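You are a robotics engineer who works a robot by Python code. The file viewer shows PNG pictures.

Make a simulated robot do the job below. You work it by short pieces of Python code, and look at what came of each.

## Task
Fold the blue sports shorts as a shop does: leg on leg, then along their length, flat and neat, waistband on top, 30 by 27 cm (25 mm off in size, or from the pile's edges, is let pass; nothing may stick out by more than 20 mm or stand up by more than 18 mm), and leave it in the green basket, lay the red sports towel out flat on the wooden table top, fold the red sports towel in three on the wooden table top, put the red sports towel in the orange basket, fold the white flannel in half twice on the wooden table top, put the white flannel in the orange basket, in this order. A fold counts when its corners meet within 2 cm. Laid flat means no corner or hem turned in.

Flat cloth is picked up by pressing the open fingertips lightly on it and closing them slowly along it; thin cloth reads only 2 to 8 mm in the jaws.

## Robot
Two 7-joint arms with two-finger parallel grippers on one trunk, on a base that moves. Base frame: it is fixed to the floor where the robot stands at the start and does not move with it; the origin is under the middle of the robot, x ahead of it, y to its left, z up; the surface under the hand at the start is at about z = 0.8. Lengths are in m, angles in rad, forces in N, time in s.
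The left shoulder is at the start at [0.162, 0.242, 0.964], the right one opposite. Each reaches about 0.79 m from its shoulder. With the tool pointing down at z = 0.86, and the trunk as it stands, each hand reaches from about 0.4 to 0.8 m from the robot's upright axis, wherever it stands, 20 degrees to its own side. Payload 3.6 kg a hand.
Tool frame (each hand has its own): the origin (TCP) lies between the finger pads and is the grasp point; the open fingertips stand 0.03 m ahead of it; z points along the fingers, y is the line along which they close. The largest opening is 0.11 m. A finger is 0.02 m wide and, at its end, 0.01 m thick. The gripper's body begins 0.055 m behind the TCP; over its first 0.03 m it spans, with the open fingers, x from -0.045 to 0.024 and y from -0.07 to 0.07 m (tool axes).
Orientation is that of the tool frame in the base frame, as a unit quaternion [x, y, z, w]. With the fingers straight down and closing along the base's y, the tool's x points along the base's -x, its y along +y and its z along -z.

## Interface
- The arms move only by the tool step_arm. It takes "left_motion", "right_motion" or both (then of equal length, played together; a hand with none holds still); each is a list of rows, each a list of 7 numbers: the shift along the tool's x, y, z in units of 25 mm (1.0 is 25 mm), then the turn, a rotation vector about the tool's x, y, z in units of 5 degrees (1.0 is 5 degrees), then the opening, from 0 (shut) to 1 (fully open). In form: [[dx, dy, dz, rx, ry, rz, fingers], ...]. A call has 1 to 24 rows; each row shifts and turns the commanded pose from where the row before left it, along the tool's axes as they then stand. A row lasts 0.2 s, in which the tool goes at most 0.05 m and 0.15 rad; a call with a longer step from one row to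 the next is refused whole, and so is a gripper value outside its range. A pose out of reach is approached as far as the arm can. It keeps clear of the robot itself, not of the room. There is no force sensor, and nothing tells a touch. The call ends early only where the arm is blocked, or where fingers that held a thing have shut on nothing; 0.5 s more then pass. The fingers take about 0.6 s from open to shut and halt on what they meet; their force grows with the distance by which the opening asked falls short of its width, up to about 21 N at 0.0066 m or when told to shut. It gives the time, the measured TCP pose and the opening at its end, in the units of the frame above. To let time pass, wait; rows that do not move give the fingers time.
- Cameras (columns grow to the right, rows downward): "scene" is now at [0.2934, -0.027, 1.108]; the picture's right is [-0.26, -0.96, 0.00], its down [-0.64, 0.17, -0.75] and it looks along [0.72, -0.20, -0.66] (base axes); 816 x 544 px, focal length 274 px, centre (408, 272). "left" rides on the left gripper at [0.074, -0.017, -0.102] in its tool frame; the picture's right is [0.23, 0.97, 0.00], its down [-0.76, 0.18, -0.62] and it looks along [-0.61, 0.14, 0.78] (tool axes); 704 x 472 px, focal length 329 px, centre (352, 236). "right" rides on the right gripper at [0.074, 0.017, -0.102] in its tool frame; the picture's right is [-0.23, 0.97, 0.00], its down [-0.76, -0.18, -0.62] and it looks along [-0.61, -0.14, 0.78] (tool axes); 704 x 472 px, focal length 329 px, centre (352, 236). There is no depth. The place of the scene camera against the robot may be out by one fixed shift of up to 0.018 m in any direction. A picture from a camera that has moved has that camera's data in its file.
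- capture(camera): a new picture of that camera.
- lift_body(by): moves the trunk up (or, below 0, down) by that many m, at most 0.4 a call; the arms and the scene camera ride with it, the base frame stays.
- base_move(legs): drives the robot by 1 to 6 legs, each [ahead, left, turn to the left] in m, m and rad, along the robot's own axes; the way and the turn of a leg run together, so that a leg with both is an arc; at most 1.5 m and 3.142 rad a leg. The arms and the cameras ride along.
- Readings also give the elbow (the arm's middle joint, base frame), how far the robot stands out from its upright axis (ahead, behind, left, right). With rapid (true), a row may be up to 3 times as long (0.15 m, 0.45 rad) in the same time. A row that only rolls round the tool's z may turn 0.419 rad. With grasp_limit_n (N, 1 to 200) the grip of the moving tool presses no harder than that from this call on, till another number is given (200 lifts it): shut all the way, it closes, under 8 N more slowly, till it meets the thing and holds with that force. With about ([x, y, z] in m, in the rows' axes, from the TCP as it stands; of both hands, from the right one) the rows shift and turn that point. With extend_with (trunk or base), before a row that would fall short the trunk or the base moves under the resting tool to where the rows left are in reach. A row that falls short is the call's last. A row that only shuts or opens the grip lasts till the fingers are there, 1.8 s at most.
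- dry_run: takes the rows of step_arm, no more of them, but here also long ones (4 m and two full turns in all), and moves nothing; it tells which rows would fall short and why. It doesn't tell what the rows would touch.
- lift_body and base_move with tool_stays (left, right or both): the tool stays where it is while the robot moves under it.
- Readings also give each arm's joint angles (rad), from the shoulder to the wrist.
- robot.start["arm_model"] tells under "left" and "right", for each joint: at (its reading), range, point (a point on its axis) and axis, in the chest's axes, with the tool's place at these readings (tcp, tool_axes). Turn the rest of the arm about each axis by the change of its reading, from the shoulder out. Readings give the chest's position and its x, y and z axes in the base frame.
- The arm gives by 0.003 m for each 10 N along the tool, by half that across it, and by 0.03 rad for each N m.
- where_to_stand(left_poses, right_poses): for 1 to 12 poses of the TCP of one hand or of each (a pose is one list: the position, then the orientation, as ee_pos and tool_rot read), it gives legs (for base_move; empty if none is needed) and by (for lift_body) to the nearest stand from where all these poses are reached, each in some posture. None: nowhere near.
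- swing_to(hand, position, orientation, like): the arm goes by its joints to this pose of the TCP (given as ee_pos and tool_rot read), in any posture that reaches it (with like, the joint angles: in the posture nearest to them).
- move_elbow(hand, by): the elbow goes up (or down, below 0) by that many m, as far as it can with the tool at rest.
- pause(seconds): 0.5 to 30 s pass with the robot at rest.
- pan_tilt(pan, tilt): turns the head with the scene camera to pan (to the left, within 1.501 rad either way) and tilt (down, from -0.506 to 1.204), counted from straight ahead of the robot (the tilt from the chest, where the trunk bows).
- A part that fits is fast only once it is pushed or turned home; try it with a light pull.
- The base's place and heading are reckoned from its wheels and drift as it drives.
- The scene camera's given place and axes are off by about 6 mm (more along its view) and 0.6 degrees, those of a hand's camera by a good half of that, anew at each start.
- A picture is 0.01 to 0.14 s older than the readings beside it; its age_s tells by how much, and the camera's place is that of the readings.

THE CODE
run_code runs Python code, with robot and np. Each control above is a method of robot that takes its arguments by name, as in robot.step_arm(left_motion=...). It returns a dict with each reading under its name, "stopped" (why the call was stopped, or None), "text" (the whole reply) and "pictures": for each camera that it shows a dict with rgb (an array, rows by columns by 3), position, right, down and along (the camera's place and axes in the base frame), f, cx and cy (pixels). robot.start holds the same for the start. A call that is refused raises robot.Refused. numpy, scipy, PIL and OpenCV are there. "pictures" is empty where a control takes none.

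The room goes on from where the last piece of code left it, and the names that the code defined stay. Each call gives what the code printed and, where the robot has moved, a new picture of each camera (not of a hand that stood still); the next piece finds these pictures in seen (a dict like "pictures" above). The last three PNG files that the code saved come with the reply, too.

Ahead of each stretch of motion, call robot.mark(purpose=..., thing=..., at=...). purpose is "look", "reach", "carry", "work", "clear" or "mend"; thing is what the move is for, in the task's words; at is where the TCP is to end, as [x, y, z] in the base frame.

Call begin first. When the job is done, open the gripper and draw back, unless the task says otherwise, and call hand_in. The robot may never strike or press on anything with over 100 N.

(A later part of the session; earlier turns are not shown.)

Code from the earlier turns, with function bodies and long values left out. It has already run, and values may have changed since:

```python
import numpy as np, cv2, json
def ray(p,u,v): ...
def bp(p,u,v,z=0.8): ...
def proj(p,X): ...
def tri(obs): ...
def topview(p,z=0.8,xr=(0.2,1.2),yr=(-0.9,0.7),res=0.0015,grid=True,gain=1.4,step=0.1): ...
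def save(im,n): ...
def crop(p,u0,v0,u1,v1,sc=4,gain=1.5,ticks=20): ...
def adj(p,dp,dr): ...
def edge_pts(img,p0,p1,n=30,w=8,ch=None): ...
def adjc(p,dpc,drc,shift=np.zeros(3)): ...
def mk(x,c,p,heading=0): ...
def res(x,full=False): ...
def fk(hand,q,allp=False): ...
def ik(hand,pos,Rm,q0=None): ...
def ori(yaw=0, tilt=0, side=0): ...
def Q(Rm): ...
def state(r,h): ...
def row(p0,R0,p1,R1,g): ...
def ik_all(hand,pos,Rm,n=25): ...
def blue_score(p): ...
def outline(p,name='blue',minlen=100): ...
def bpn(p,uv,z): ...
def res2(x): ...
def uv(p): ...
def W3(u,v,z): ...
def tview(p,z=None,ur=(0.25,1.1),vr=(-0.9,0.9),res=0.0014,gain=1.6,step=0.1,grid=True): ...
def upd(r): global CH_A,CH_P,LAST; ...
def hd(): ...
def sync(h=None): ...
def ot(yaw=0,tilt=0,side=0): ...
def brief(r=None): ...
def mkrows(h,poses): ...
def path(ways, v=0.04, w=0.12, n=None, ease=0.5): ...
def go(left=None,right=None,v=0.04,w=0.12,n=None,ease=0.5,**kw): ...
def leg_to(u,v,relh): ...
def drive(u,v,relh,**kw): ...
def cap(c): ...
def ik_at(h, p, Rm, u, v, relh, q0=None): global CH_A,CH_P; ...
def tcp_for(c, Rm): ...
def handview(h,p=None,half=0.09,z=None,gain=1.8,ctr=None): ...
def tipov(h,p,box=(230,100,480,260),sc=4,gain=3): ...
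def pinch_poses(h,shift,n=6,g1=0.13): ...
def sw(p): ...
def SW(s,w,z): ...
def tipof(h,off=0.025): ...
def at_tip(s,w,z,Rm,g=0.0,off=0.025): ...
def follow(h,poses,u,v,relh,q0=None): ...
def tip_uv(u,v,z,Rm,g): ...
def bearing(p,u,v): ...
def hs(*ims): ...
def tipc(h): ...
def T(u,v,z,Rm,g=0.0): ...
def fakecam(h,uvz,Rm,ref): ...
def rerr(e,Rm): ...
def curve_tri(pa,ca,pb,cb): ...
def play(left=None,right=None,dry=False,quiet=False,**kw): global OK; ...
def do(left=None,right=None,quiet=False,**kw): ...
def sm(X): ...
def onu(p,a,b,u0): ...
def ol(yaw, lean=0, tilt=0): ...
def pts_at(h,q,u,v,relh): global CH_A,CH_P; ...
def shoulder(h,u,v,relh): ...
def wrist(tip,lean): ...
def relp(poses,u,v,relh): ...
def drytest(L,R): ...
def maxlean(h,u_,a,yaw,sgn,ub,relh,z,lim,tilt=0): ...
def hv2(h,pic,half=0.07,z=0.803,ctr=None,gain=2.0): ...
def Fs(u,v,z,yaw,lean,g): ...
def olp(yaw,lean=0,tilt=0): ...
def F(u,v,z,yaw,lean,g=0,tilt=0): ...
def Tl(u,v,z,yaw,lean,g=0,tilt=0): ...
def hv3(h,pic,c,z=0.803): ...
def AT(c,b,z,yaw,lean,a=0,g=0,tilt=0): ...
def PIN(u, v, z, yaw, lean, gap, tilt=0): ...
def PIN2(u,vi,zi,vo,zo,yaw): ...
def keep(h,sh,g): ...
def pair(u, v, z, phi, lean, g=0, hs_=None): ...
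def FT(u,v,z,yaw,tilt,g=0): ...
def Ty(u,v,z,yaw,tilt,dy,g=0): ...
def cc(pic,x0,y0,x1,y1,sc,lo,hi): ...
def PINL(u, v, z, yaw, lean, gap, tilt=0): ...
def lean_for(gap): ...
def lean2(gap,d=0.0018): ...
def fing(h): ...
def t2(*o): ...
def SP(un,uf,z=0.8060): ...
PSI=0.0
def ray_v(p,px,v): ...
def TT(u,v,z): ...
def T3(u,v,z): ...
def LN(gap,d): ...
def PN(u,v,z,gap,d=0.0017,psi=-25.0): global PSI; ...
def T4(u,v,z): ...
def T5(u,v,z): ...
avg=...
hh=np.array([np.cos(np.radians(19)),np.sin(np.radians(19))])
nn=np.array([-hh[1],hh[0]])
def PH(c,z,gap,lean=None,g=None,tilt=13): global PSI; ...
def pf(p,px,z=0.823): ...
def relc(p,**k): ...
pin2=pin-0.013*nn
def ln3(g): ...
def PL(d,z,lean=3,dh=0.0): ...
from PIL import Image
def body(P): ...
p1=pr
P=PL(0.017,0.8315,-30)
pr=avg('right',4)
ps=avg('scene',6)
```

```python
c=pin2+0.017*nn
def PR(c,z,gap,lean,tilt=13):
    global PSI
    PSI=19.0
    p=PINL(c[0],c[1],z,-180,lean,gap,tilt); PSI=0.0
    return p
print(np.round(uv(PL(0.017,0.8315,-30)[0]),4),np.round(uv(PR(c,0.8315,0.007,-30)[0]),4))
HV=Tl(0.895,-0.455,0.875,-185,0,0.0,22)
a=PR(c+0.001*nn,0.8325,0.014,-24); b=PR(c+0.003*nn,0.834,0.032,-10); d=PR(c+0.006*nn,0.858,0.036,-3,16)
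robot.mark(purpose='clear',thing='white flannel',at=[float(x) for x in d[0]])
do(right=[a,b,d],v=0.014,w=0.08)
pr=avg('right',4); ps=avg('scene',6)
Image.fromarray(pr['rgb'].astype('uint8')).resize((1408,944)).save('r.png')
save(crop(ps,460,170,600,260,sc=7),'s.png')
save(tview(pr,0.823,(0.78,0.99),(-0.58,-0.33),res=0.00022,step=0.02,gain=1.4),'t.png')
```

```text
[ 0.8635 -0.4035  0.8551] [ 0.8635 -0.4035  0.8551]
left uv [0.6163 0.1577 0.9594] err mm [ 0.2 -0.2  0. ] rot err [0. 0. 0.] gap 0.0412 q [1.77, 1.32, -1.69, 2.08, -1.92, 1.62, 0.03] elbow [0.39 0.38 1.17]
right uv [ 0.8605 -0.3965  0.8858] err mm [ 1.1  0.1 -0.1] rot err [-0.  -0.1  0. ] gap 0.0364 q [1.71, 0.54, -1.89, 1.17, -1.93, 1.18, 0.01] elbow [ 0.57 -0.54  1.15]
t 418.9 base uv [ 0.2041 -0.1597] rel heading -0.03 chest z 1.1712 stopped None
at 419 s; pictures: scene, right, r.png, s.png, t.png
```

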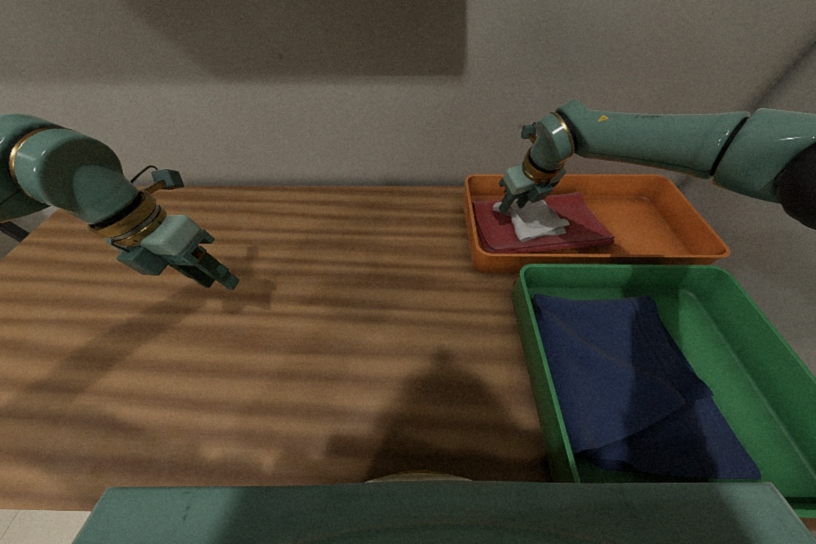

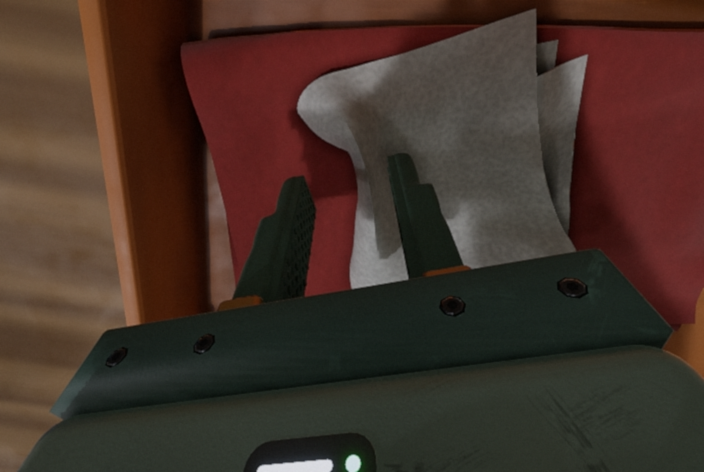

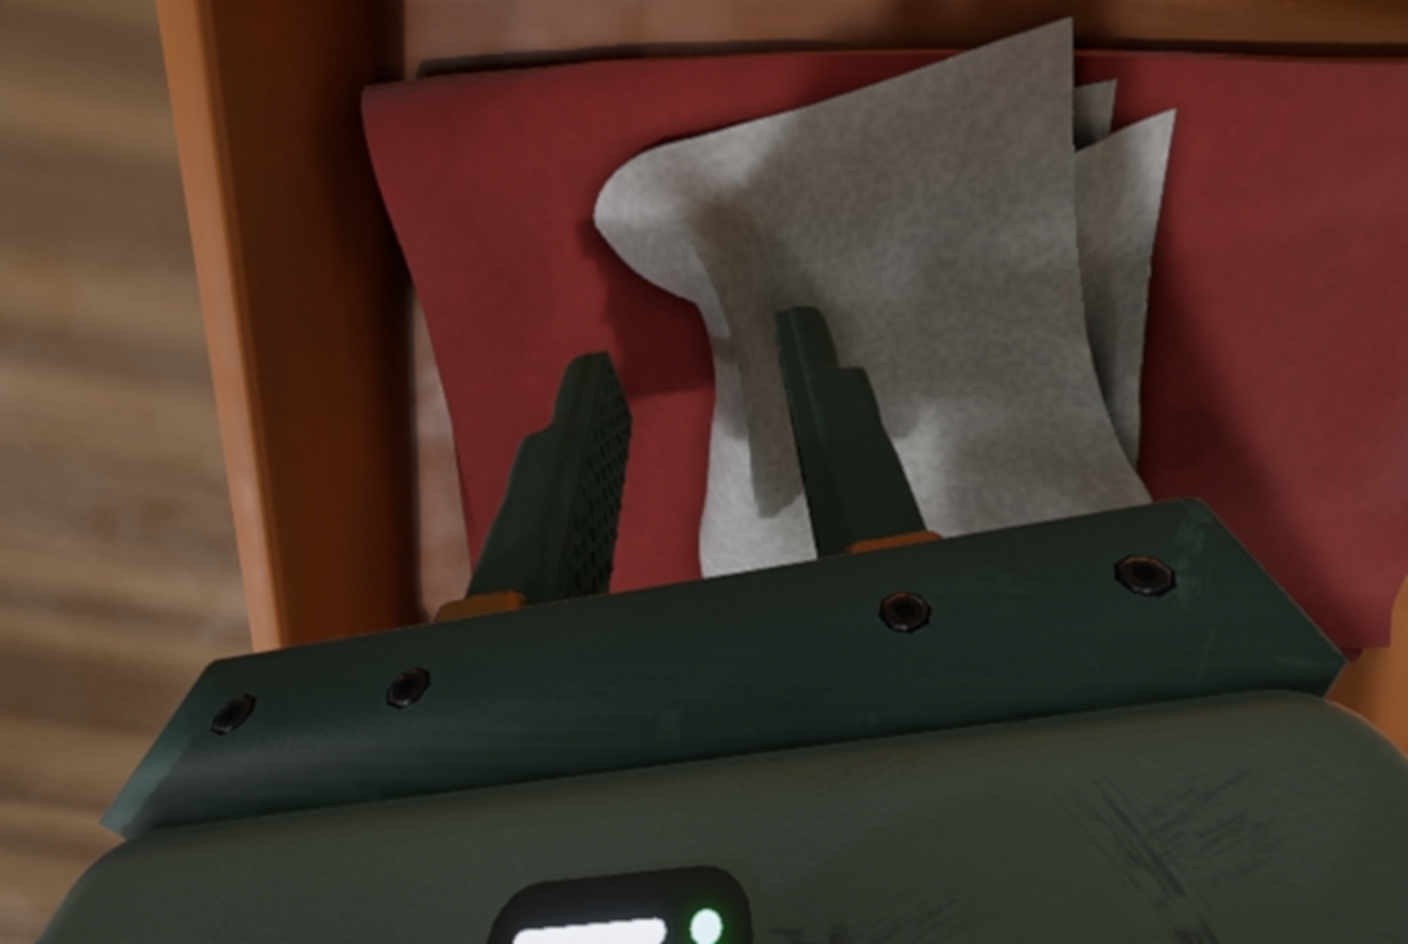

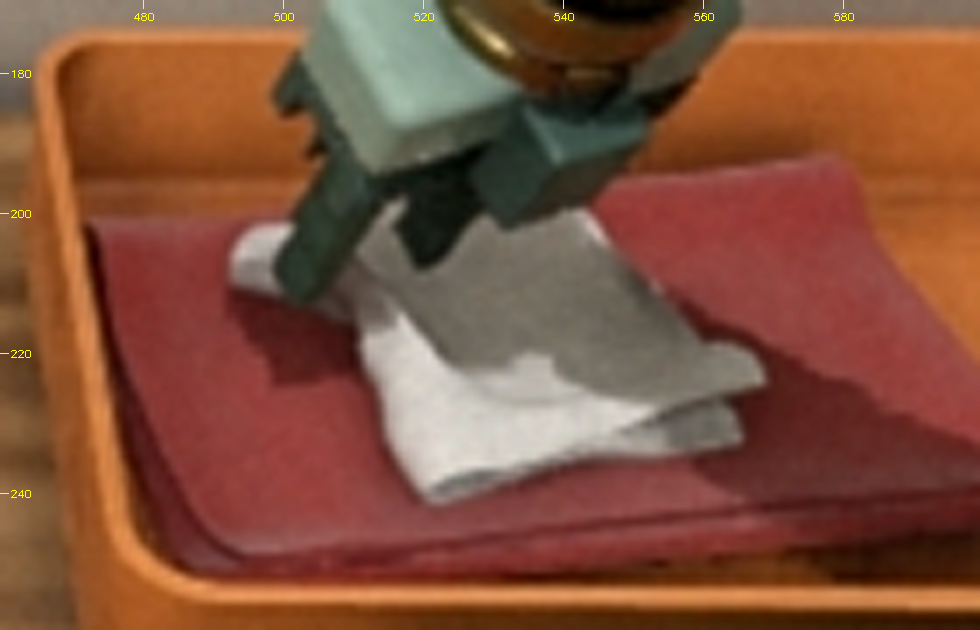

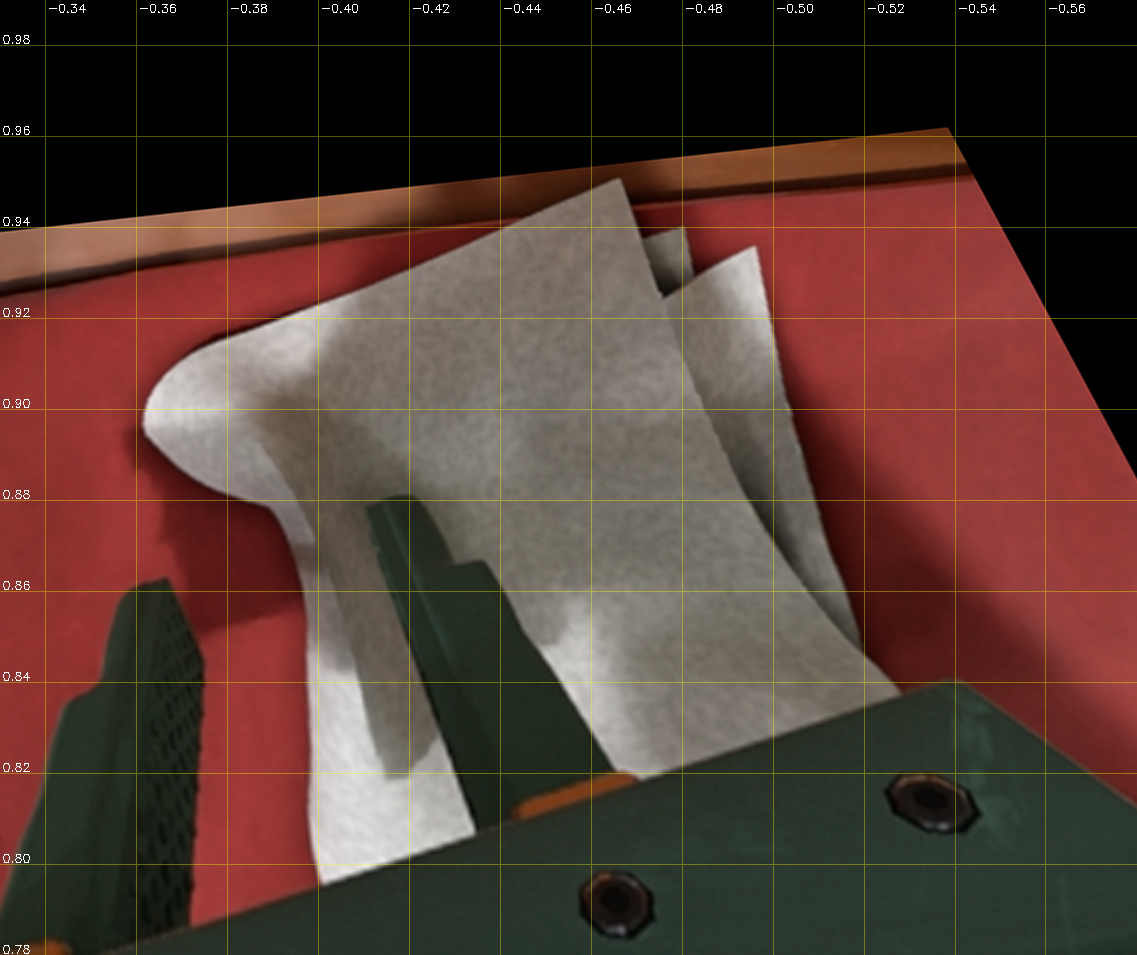

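```python
pA=pr; sA=ps
relc(pA,bottom=(558,39.8),third=(587.8,54.2),top=(536,8.5))
def TP(u,v,z,lean=0,tilt=13,g=0.0,psi=10.0):
    global PSI
    PSI=psi; p=Tl(u,v,z,-180,lean,g,tilt); PSI=0.0
    return p
H=TP(0.868,-0.487,0.862)
robot.mark(purpose='mend',thing='white flannel',at=[float(x) for x in H[0]])
do(right=[H],v=0.03,w=0.1)
pr=avg('right',4); ps=avg('scene',8)
Image.fromarray(pr['rgb'].astype('uint8')).resize((1408,944)).save('r.png')
save(crop(ps,480,180,600,255,sc=10,ticks=10),'s.png')
save(tview(pr,0.823,(0.78,0.99),(-0.58,-0.33),res=0.00022,step=0.02,gain=1.4),'t.png')
```

```text
bottom [ 0.9404 -0.4807] {'third': (np.float64(-9.1), np.float64(-12.7)), 'top': (np.float64(14.6), np.float64(10.5))}
left uv [0.6162 0.1576 0.9595] err mm [ 0.1 -0.3  0.1] rot err [0. 0. 0.] gap 0.0412 q [1.77, 1.32, -1.69, 2.08, -1.92, 1.62, 0.03] elbow [0.39 0.38 1.17]
right uv [ 0.8622 -0.4882  0.891 ] err mm [ 0.9 -0.  -0.2] rot err [ 0.1 -0.3  0.1] gap 0.0 q [1.7, 0.65, -1.86, 1.02, -1.82, 1.25, -0.15] elbow [ 0.55 -0.57  1.15]
t 420.1 base uv [ 0.2041 -0.1597] rel heading -0.03 chest z 1.1712 stopped None
at 420 s; pictures: scene, right, r.png, s.png, t.png
```

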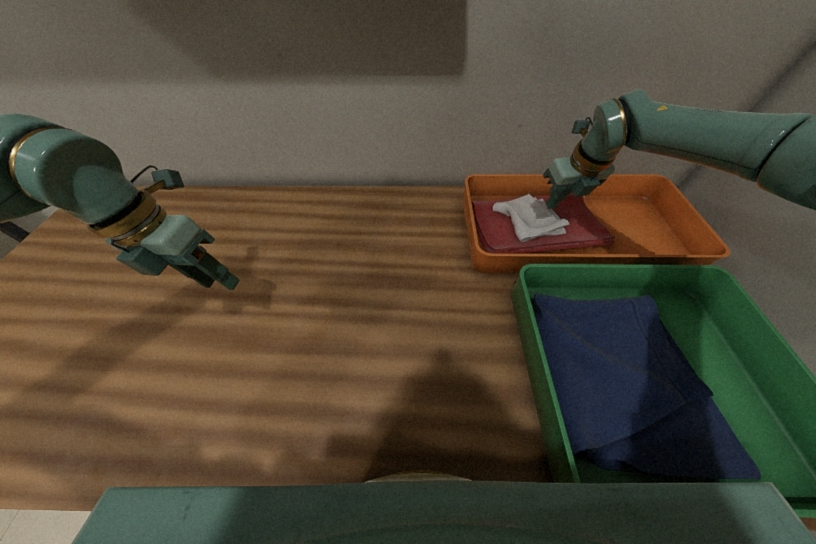

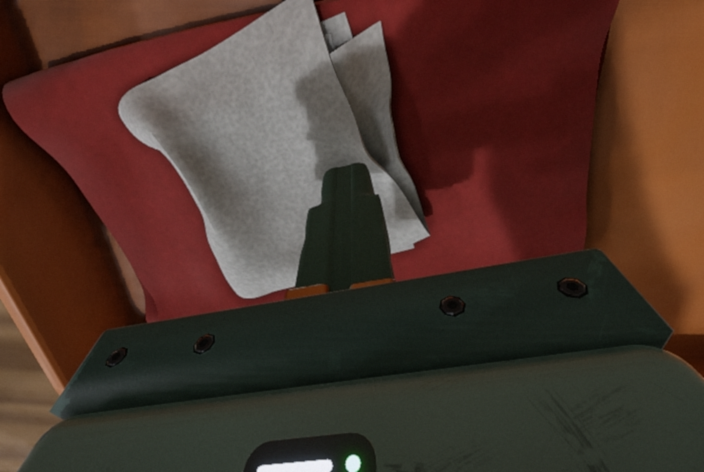

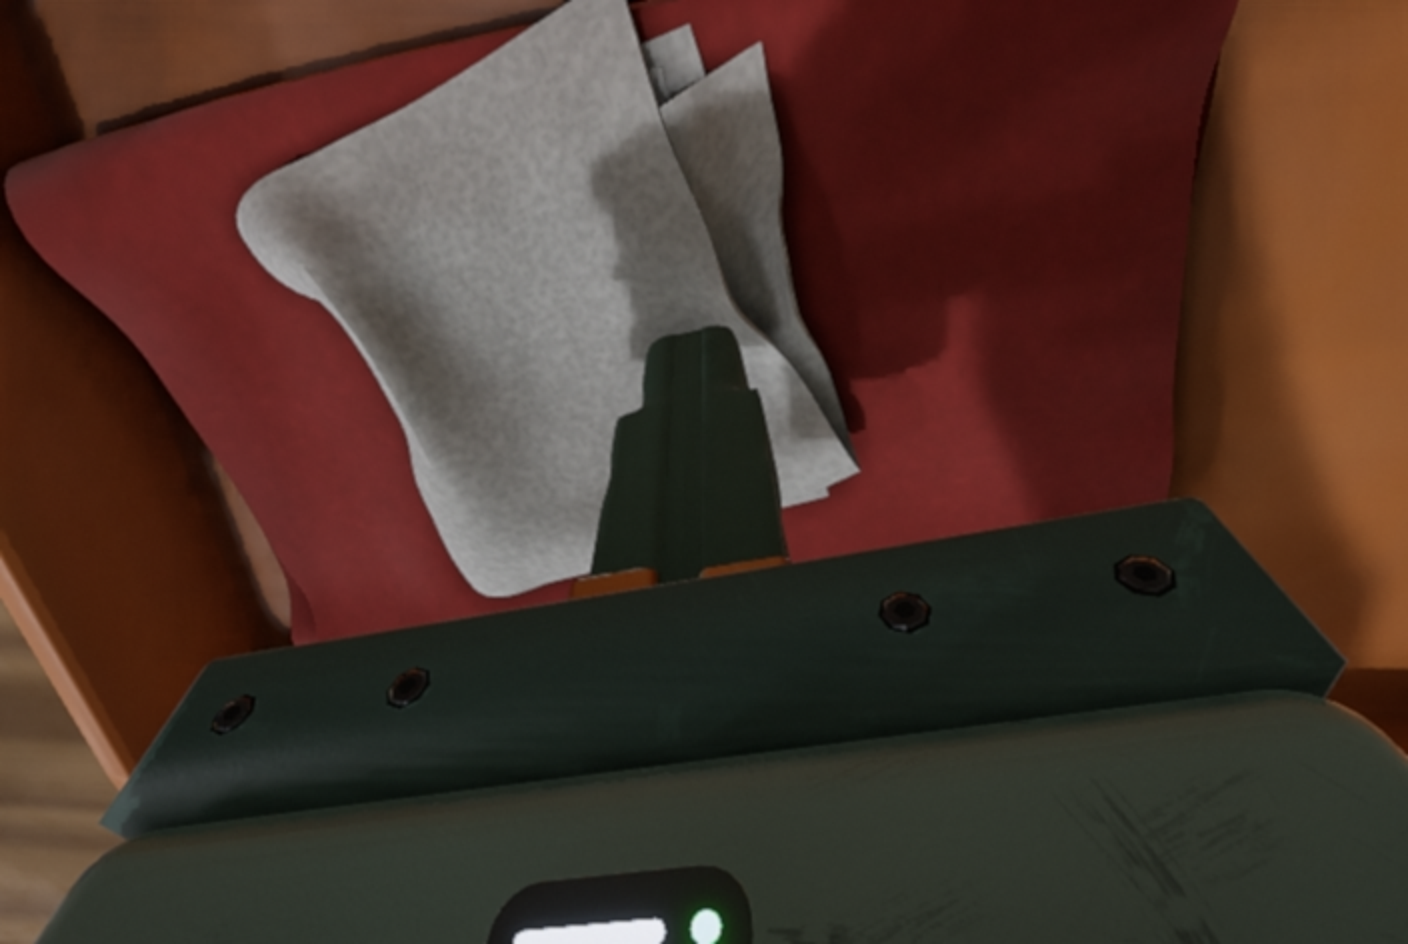

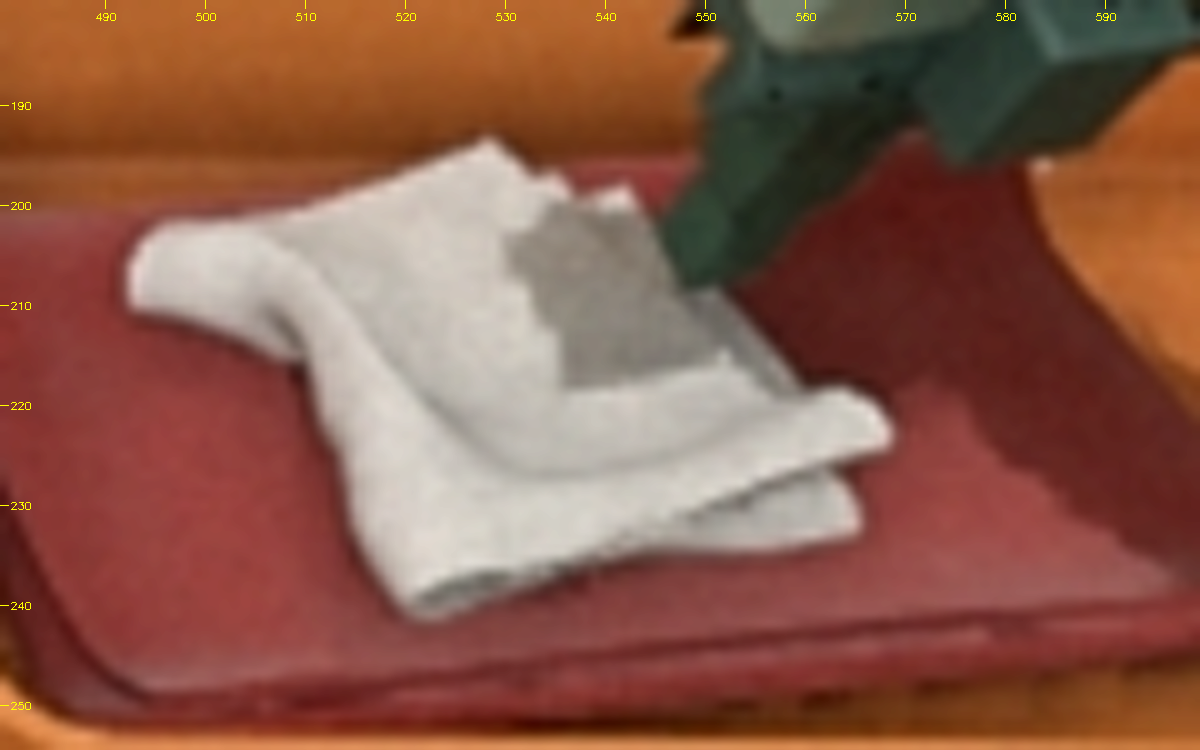

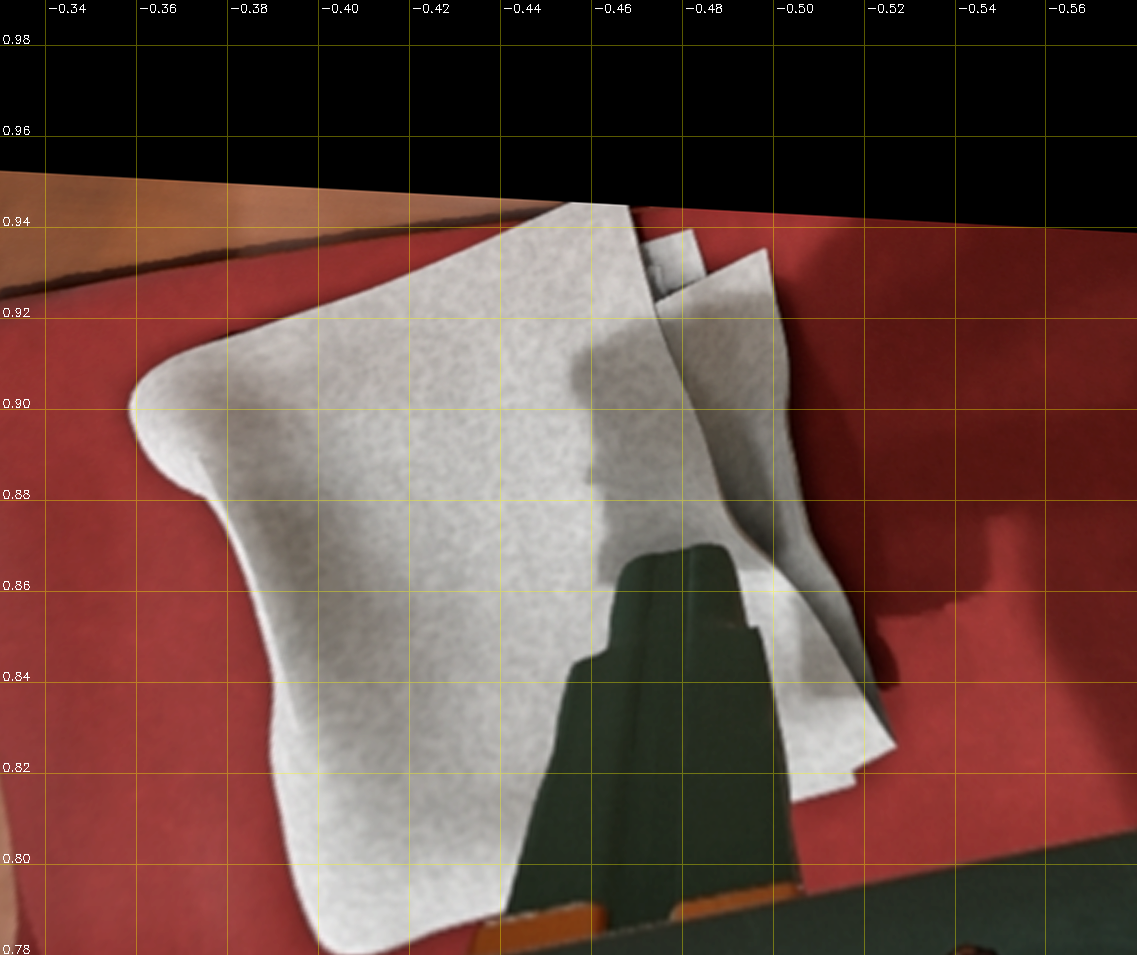

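```python
pB=avg('right',12); sB=ps
save(crop(pB,300,0,400,70,sc=12,gain=1.7,ticks=10),'r.png')
save(crop(pA,510,0,610,90,sc=11,gain=2.2,ticks=10),'a.png')
save(crop(pB,340,130,450,270,sc=7,gain=1.7,ticks=10),'b.png')
print(t2((pA,558,39.8),(pB,345.3,12)),t2((pA,587.8,54.2),(pB,380.8,20.5)))
print('tube end',t2((pB,429.5,235.5),(sB,568.5,223.3)), 'bottom tube',t2((pB,414,248),(sB,565.3,232.5)))
print('scene chk',t2((pB,380.8,20.5),(sB,542,198)),t2((pA,536,8.5),(sB,528.5,193.3)))
print(uv(pB['position']))
```

```text
(array([ 0.9406, -0.4821,  0.8193]), [array([-0.3,  0.9]), array([-0.1, -0.9])]) (array([ 0.9365, -0.4985,  0.8188]), [array([-0.3,  0.9]), array([-0.1, -0.9])])
tube end (array([ 0.8323, -0.5248,  0.8365]), [array([0.6, 0.3]), array([-0.2, -0. ])]) bottom tube (array([ 0.8168, -0.5185,  0.8219]), [array([0.7, 0.4]), array([-0.2, -0. ])])
scene chk (array([ 0.9357, -0.4978,  0.8257]), [array([-1.4, -1. ]), array([0.3, 0.1])]) (array([ 0.9487, -0.4631,  0.8313]), [array([0.8, 0.3]), array([-0.1,  0. ])])
[ 0.91249174 -0.4956148   1.00196238]
at 420 s; pictures: r.png, a.png, b.png
```

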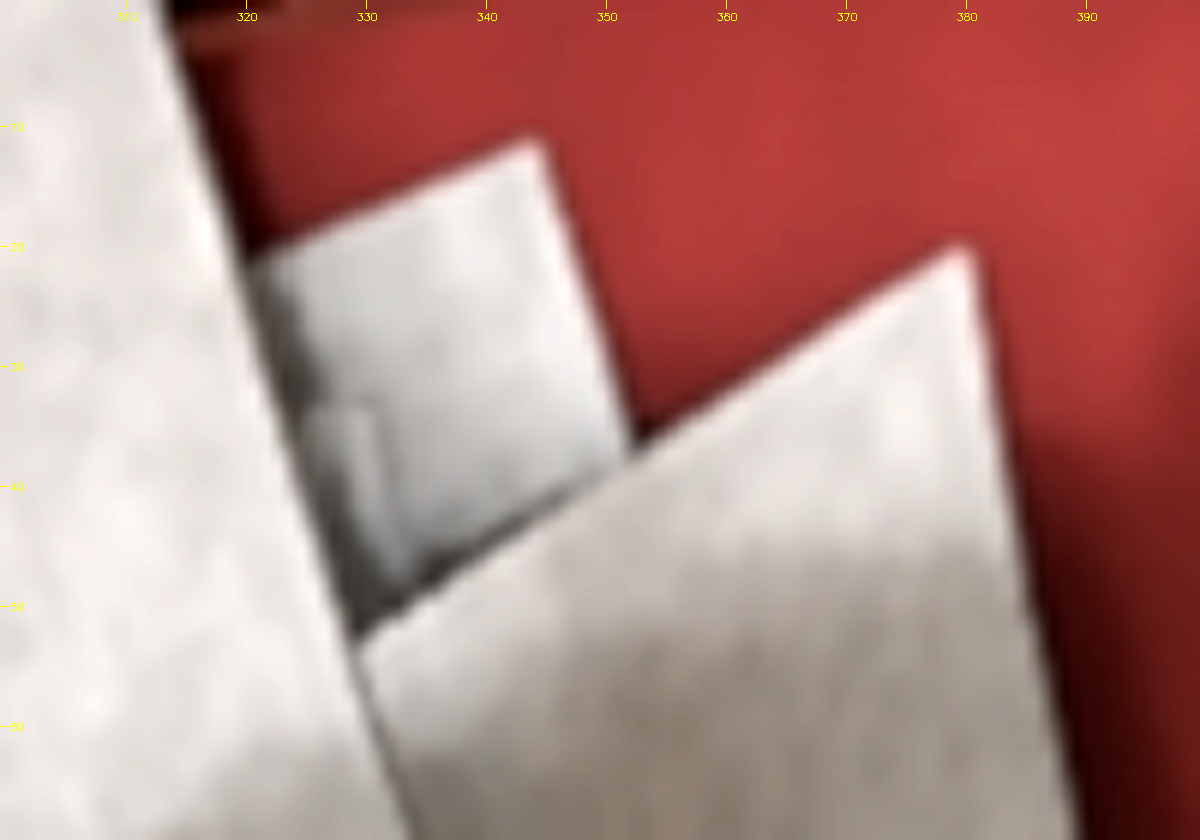

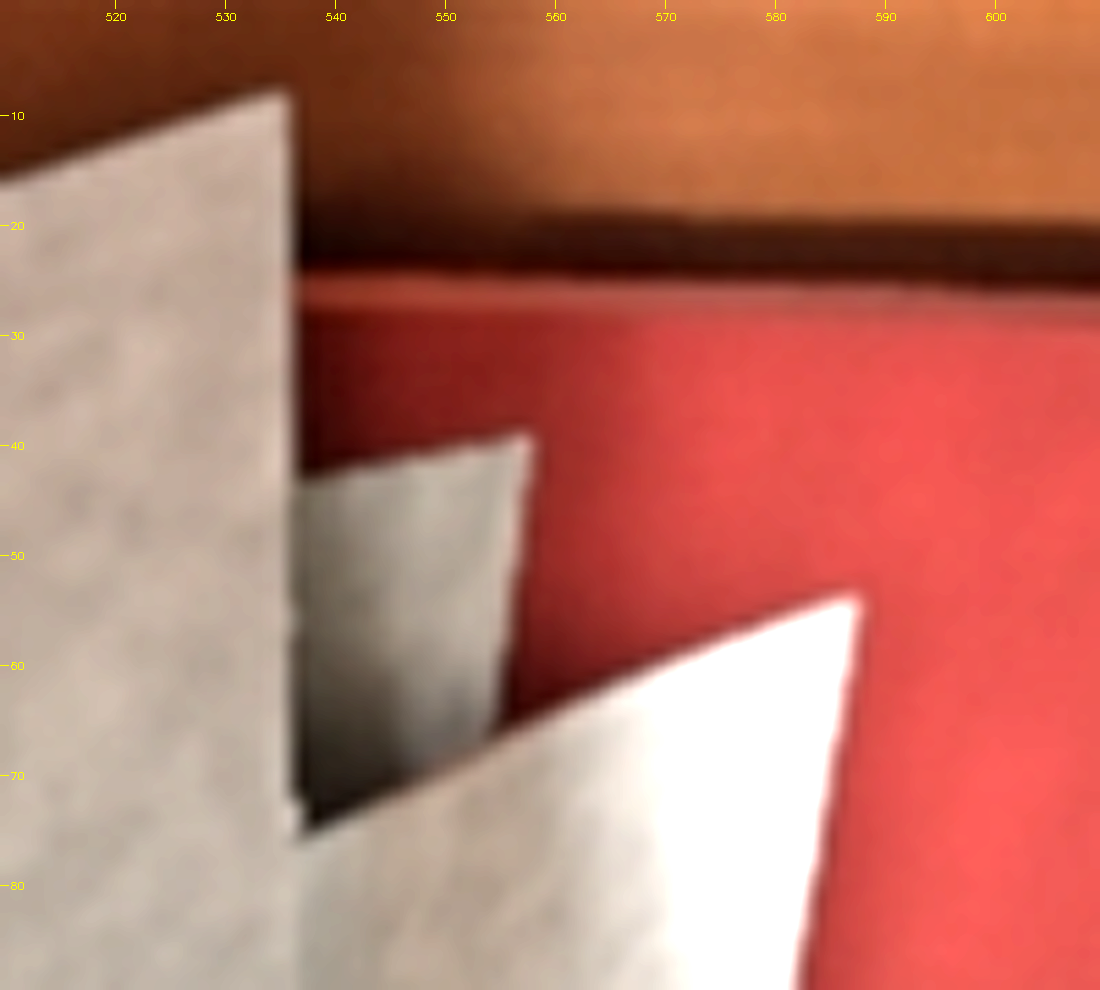

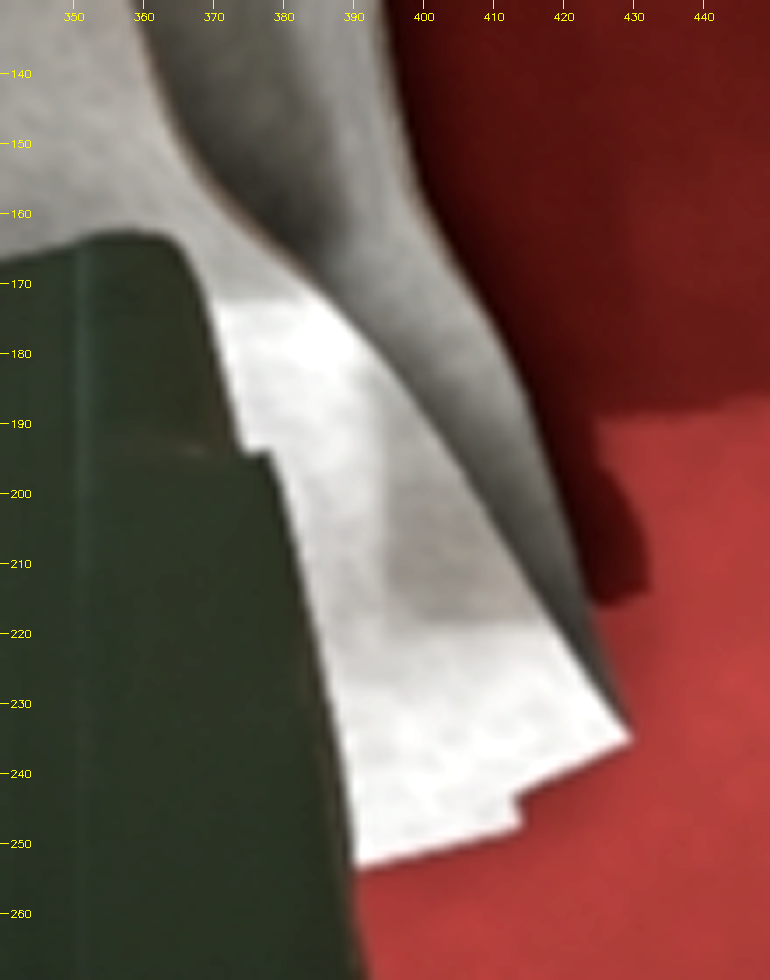

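```python
relc(pB,bottom=(344.5,11),third=(380.5,19.5),second=(330.5,33))
C={n:pf(pB,x,0.823) for n,x in dict(bottom=(344.5,11),third=(380.5,19.5),second=(330.5,33)).items()}
C['top']=np.array([0.9487,-0.4640])
import itertools
for a,b in itertools.combinations(C,2): print(a,b,round(1000*np.linalg.norm(C[a]-C[b]),1))
print({k:np.round(v,4).tolist() for k,v in C.items()})
```

```text
bottom [ 0.9402 -0.482 ] {'third': (np.float64(-9.4), np.float64(-14.1)), 'second': (np.float64(-5.7), np.float64(9.3))}
bottom third 16.8
bottom second 10.8
bottom top 20.0
third second 23.7
third top 36.6
second top 20.1
{'bottom': [0.9401, -0.482], 'third': [0.936, -0.4984], 'second': [0.9319, -0.475], 'top': [0.9487, -0.464]}
at 420 s; pictures: none, as the robot has not moved
```

```python
def redge(p,rows,x0,x1):
    im=p['rgb'].astype(float); out=[]
    for y in rows:
        s=(im[y,x0:x1,1]+2)/(im[y,x0:x1,0]+2)
        g=im[y,x0:x1,1]
        idx=np.where(s>0.68)[0]
        if len(idx)==0: continue
        i=idx.max()
        # half-level of green
        hi=g[max(i-3,0)]; lo=g[min(i+4,len(g)-1)]; th=(hi+lo)/2
        j=max(i-3,0)
        while j<len(g)-2 and g[j+1]>th: j+=1
        out.append((x0+j+(g[j]-th)/max(g[j]-g[j+1],1e-3),y))
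    return np.array(out)
eA=redge(pA,range(57,232,2),540,610); eB=redge(pB,range(22,232,2),370,440)
def curve(pa,ea,pb,eb):
    res=[]
    for x in eb:
        best=None
        for z in np.arange(0.812,0.85,0.0002):
            X=bp(pb,x[0],x[1],z); d=X-pa['position']
            px=pa['cx']-0.5+pa['f']*(d@pa['right'])/(d@pa['along']); py=pa['cy']-0.5+pa['f']*(d@pa['down'])/(d@pa['along'])
            if py<ea[0,1] or py>ea[-1,1]: continue
            e=abs(np.interp(py,ea[:,1],ea[:,0])-px)
            if best is None or e<best[0]: best=(e,X)
        if best and best[0]<0.5: res.append(uv(best[1]))
    return np.array(res)
cv3=curve(pA,eA,pB,eB[::4])
B0=np.array([0.9403,-0.4821])
for q in cv3: print(np.round(q,4),'h,n',np.round([(q[:2]-B0)@hh*1000,(q[:2]-B0)@nn*1000],1))
save(np.hstack([crop(pA,490,0,620,250,sc=4,gain=2.2),crop(pB,300,0,450,250,sc=4,gain=1.6)]),'a.png')
```

```text
[ 0.9322 -0.499   0.8198] h,n [-13.2 -13.3]
[ 0.9289 -0.4996  0.8198] h,n [-16.5 -12.8]
[ 0.9256 -0.5003  0.8196] h,n [-19.8 -12.4]
[ 0.9222 -0.501   0.8196] h,n [-23.3 -12. ]
[ 0.9187 -0.5019  0.8194] h,n [-26.8 -11.7]
[ 0.9152 -0.5025  0.8196] h,n [-30.4 -11.2]
[ 0.9116 -0.5031  0.8196] h,n [-34.  -10.5]
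[ 0.908  -0.5033  0.8204] h,n [-37.5  -9.5]
[ 0.9044 -0.5032  0.8218] h,n [-40.8  -8.3]
[ 0.9009 -0.5026  0.8246] h,n [-44.   -6.6]
[ 0.8972 -0.5028  0.8254] h,n [-47.5  -5.5]
[ 0.8935 -0.5034  0.8262] h,n [-51.2  -4.9]
[ 0.8896 -0.5042  0.8266] h,n [-55.1  -4.4]
[ 0.8857 -0.505   0.827 ] h,n [-59.1  -3.9]
[ 0.8819 -0.5057  0.8278] h,n [-62.9  -3.3]
[ 0.8779 -0.5067  0.8282] h,n [-67.   -2.9]
[ 0.8736 -0.5078  0.828 ] h,n [-71.4  -2.6]
[ 0.8691 -0.5101  0.8268] h,n [-76.5  -3.3]
[ 0.8643 -0.5129  0.8254] h,n [-81.9  -4.4]
[ 0.8594 -0.5155  0.8242] h,n [-87.4  -5.2]
[ 0.8546 -0.5174  0.8236] h,n [-92.5  -5.4]
[ 0.8495 -0.5192  0.8226] h,n [-98.   -5.5]
at 420 s; pictures: a.png
```

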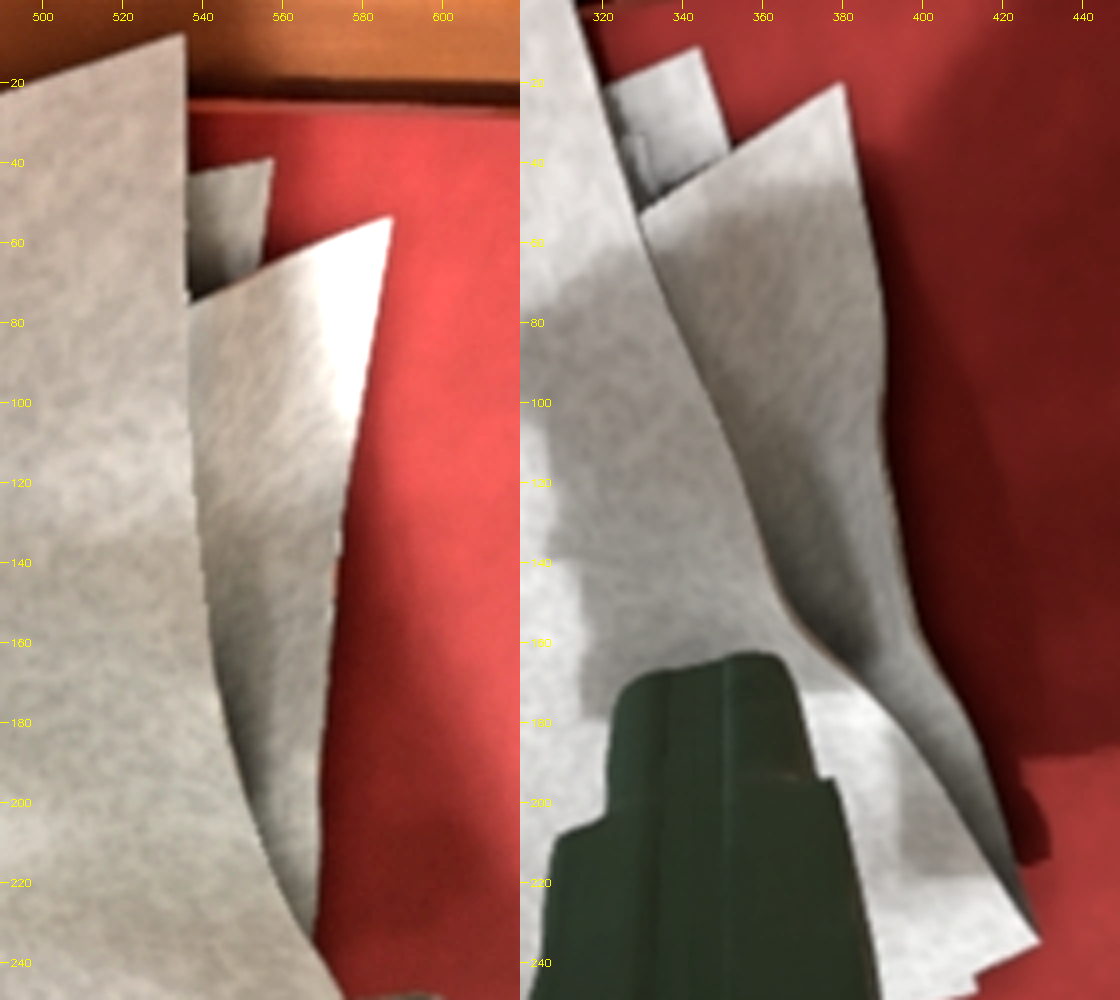

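```python
eT_A=np.array([(536.5,80),(537.3,120),(539,140),(541,160),(545,180),(551.5,200),(559,220),(568,235)],float)
eT_B=np.array([(340,80),(348,100),(355,125),(360,142),(365,152),(375,162),(385,171),(395,184)],float)
for q in curve(pA,eT_A,pB,eT_B): print(np.round(q,4),'h,n',np.round([(q[:2]-B0)@hh*1000,(q[:2]-B0)@nn*1000],1))
def PI(h,n,z,gap,lean=0,tilt=13,g=None,psi=19.0):
    # point = middle of the bottom edge of the +v (left) finger's inner face; h,n in mm from B0
    global PSI
    PSI=psi; Rm=olp(-180,lean,tilt); PSI=0.0
    y=Rm[:,1].copy(); ev=W3(0,1,0)-W3(0,0,0)
    if y@ev<0: y=-y
    c=B0+h/1000*hh+n/1000*nn
    p=W3(c[0],c[1],z)-y*gap/2
    return (p-0.03*Rm[:,2],Rm,gap/0.11 if g is None else g)
w=[PI(-46,27,0.845,0.044),PI(-44,27,0.8275,0.044)]
robot.mark(purpose='mend',thing='white flannel',at=[float(x) for x in w[-1][0]])
do(right=w,v=0.012,w=0.06)
def look3(n=4,sbox=(480,180,600,255)):
    global pr,ps
    pr=avg('right',n); ps=avg('scene',8)
    save(crop(pr,120,0,620,300,sc=3,gain=1.6),'r.png')
    save(crop(ps,*sbox,sc=9,ticks=10),'s.png')
look3()
```

```text
[ 0.9118 -0.4786  0.826 ] h,n [-25.8  12.6]
[ 0.9027 -0.482   0.8258] h,n [-35.5  12.3]
[ 0.8911 -0.4852  0.8294] h,n [-47.5  13. ]
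[ 0.8833 -0.4876  0.8324] h,n [-55.7  13.4]
[ 0.8784 -0.49    0.8332] h,n [-61.1  12.7]
[ 0.8726 -0.495   0.8308] h,n [-68.2   9.9]
[ 0.867  -0.5002  0.8282] h,n [-75.2   6.7]
[ 0.8597 -0.5056  0.8282] h,n [-83.9   4. ]
left uv [0.6162 0.1576 0.9595] err mm [ 0.1 -0.3  0.1] rot err [-0.  -0.  -0.1] gap 0.0412 q [1.77, 1.32, -1.69, 2.08, -1.92, 1.62, 0.03] elbow [0.39 0.38 1.17]
right uv [ 0.8911 -0.4933  0.8562] err mm [ 0.4  0.6 -0.5] rot err [-0.   0.  -0.2] gap 0.045 q [1.58, 0.46, -1.81, 0.6, -1.69, 1.25, -0.56] elbow [ 0.57 -0.52  1.12]
t 421.8 base uv [ 0.2041 -0.1597] rel heading -0.03 chest z 1.1712 stopped None
at 422 s; pictures: scene, right, r.png, s.png
```

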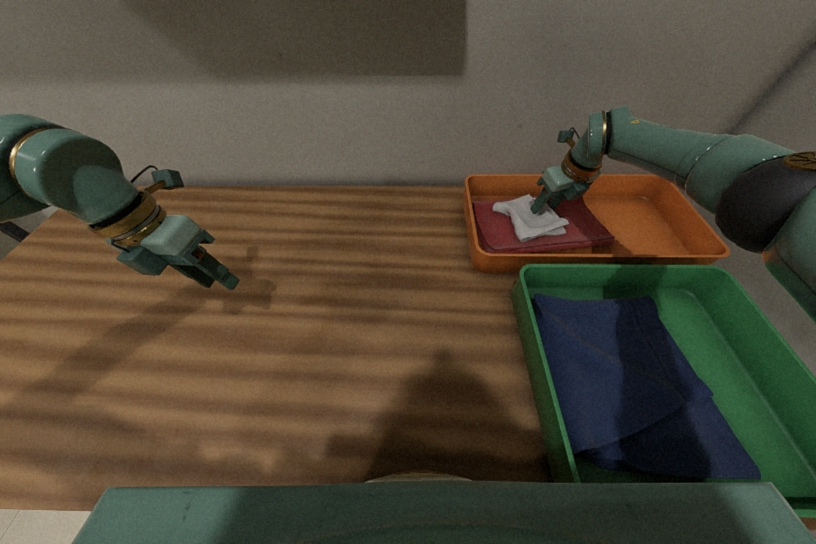

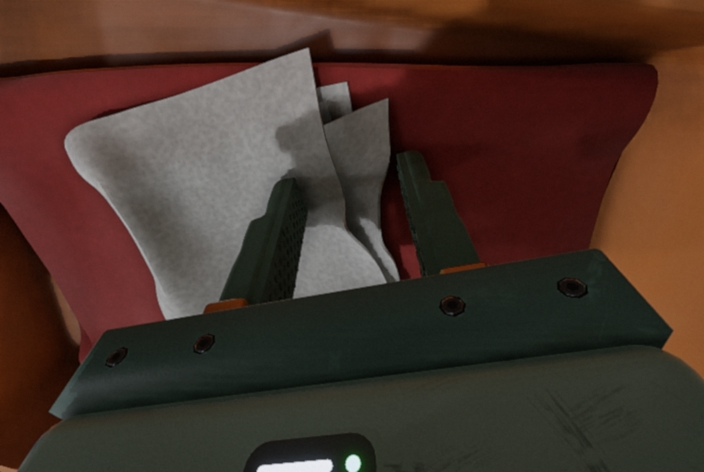

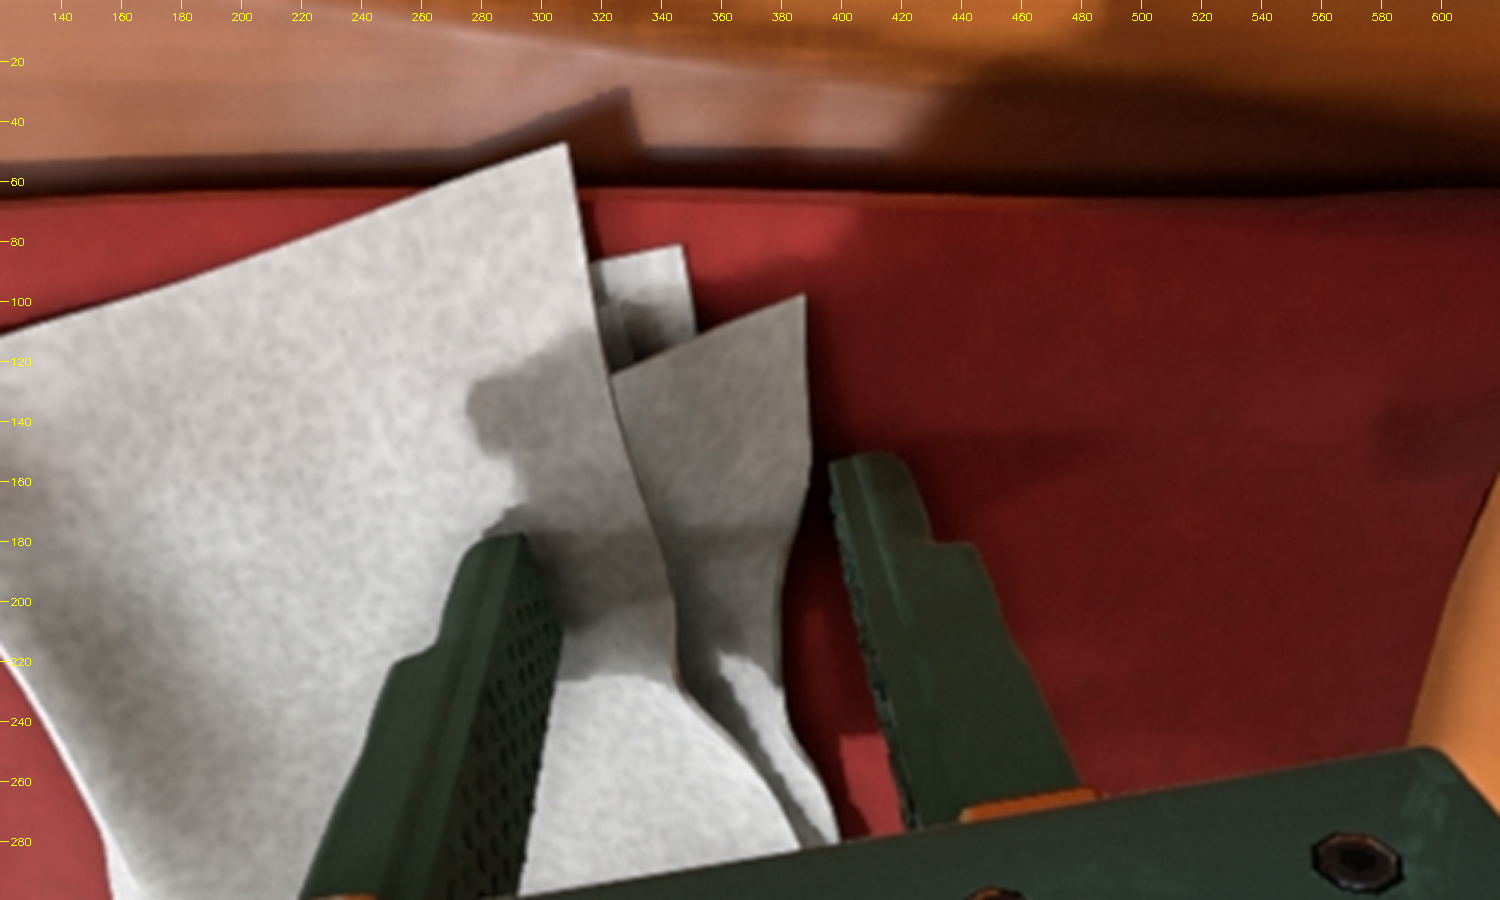

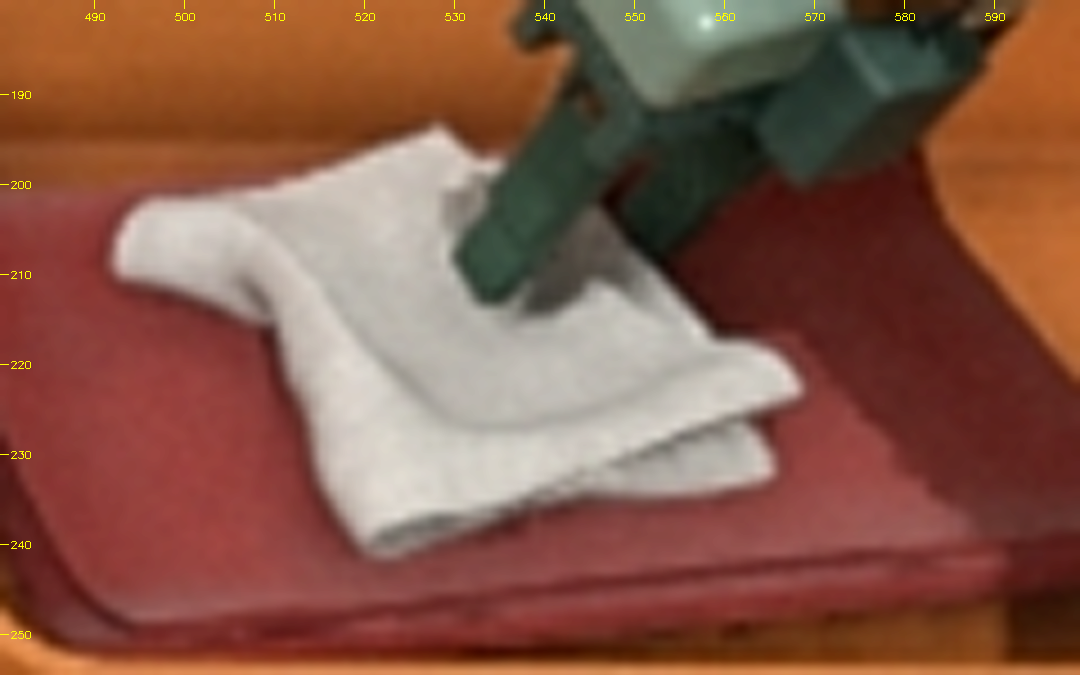

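```python
pC=pr
relc(pC,bottom=(346.8,80.5),third=(388,97.5),second=(327,102),top=(308.5,46.5))
w=[PI(-44.5,27,0.8255,0.044),PI(-54,23,0.8252,0.042)]
robot.mark(purpose='mend',thing='white flannel',at=[float(x) for x in w[-1][0]])
do(right=w,v=0.004,w=0.06)
look3()
```

```text
bottom [ 0.9393 -0.4824] {'third': (np.float64(-9.7), np.float64(-14.8)), 'second': (np.float64(-5.9), np.float64(9.6)), 'top': (np.float64(14.7), np.float64(11.5))}
left uv [0.6162 0.1577 0.9595] err mm [ 0.1 -0.2  0.1] rot err [0. 0. 0.] gap 0.0412 q [1.77, 1.32, -1.69, 2.08, -1.92, 1.62, 0.03] elbow [0.39 0.38 1.17]
right uv [ 0.8828 -0.4997  0.855 ] err mm [0.5 0.3 0.6] rot err [-0.   0.  -0.2] gap 0.042 q [1.59, 0.52, -1.81, 0.7, -1.71, 1.23, -0.52] elbow [ 0.56 -0.53  1.12]
t 422.9 base uv [ 0.2041 -0.1597] rel heading -0.03 chest z 1.1712 stopped None
at 423 s; pictures: scene, right, r.png, s.png
```

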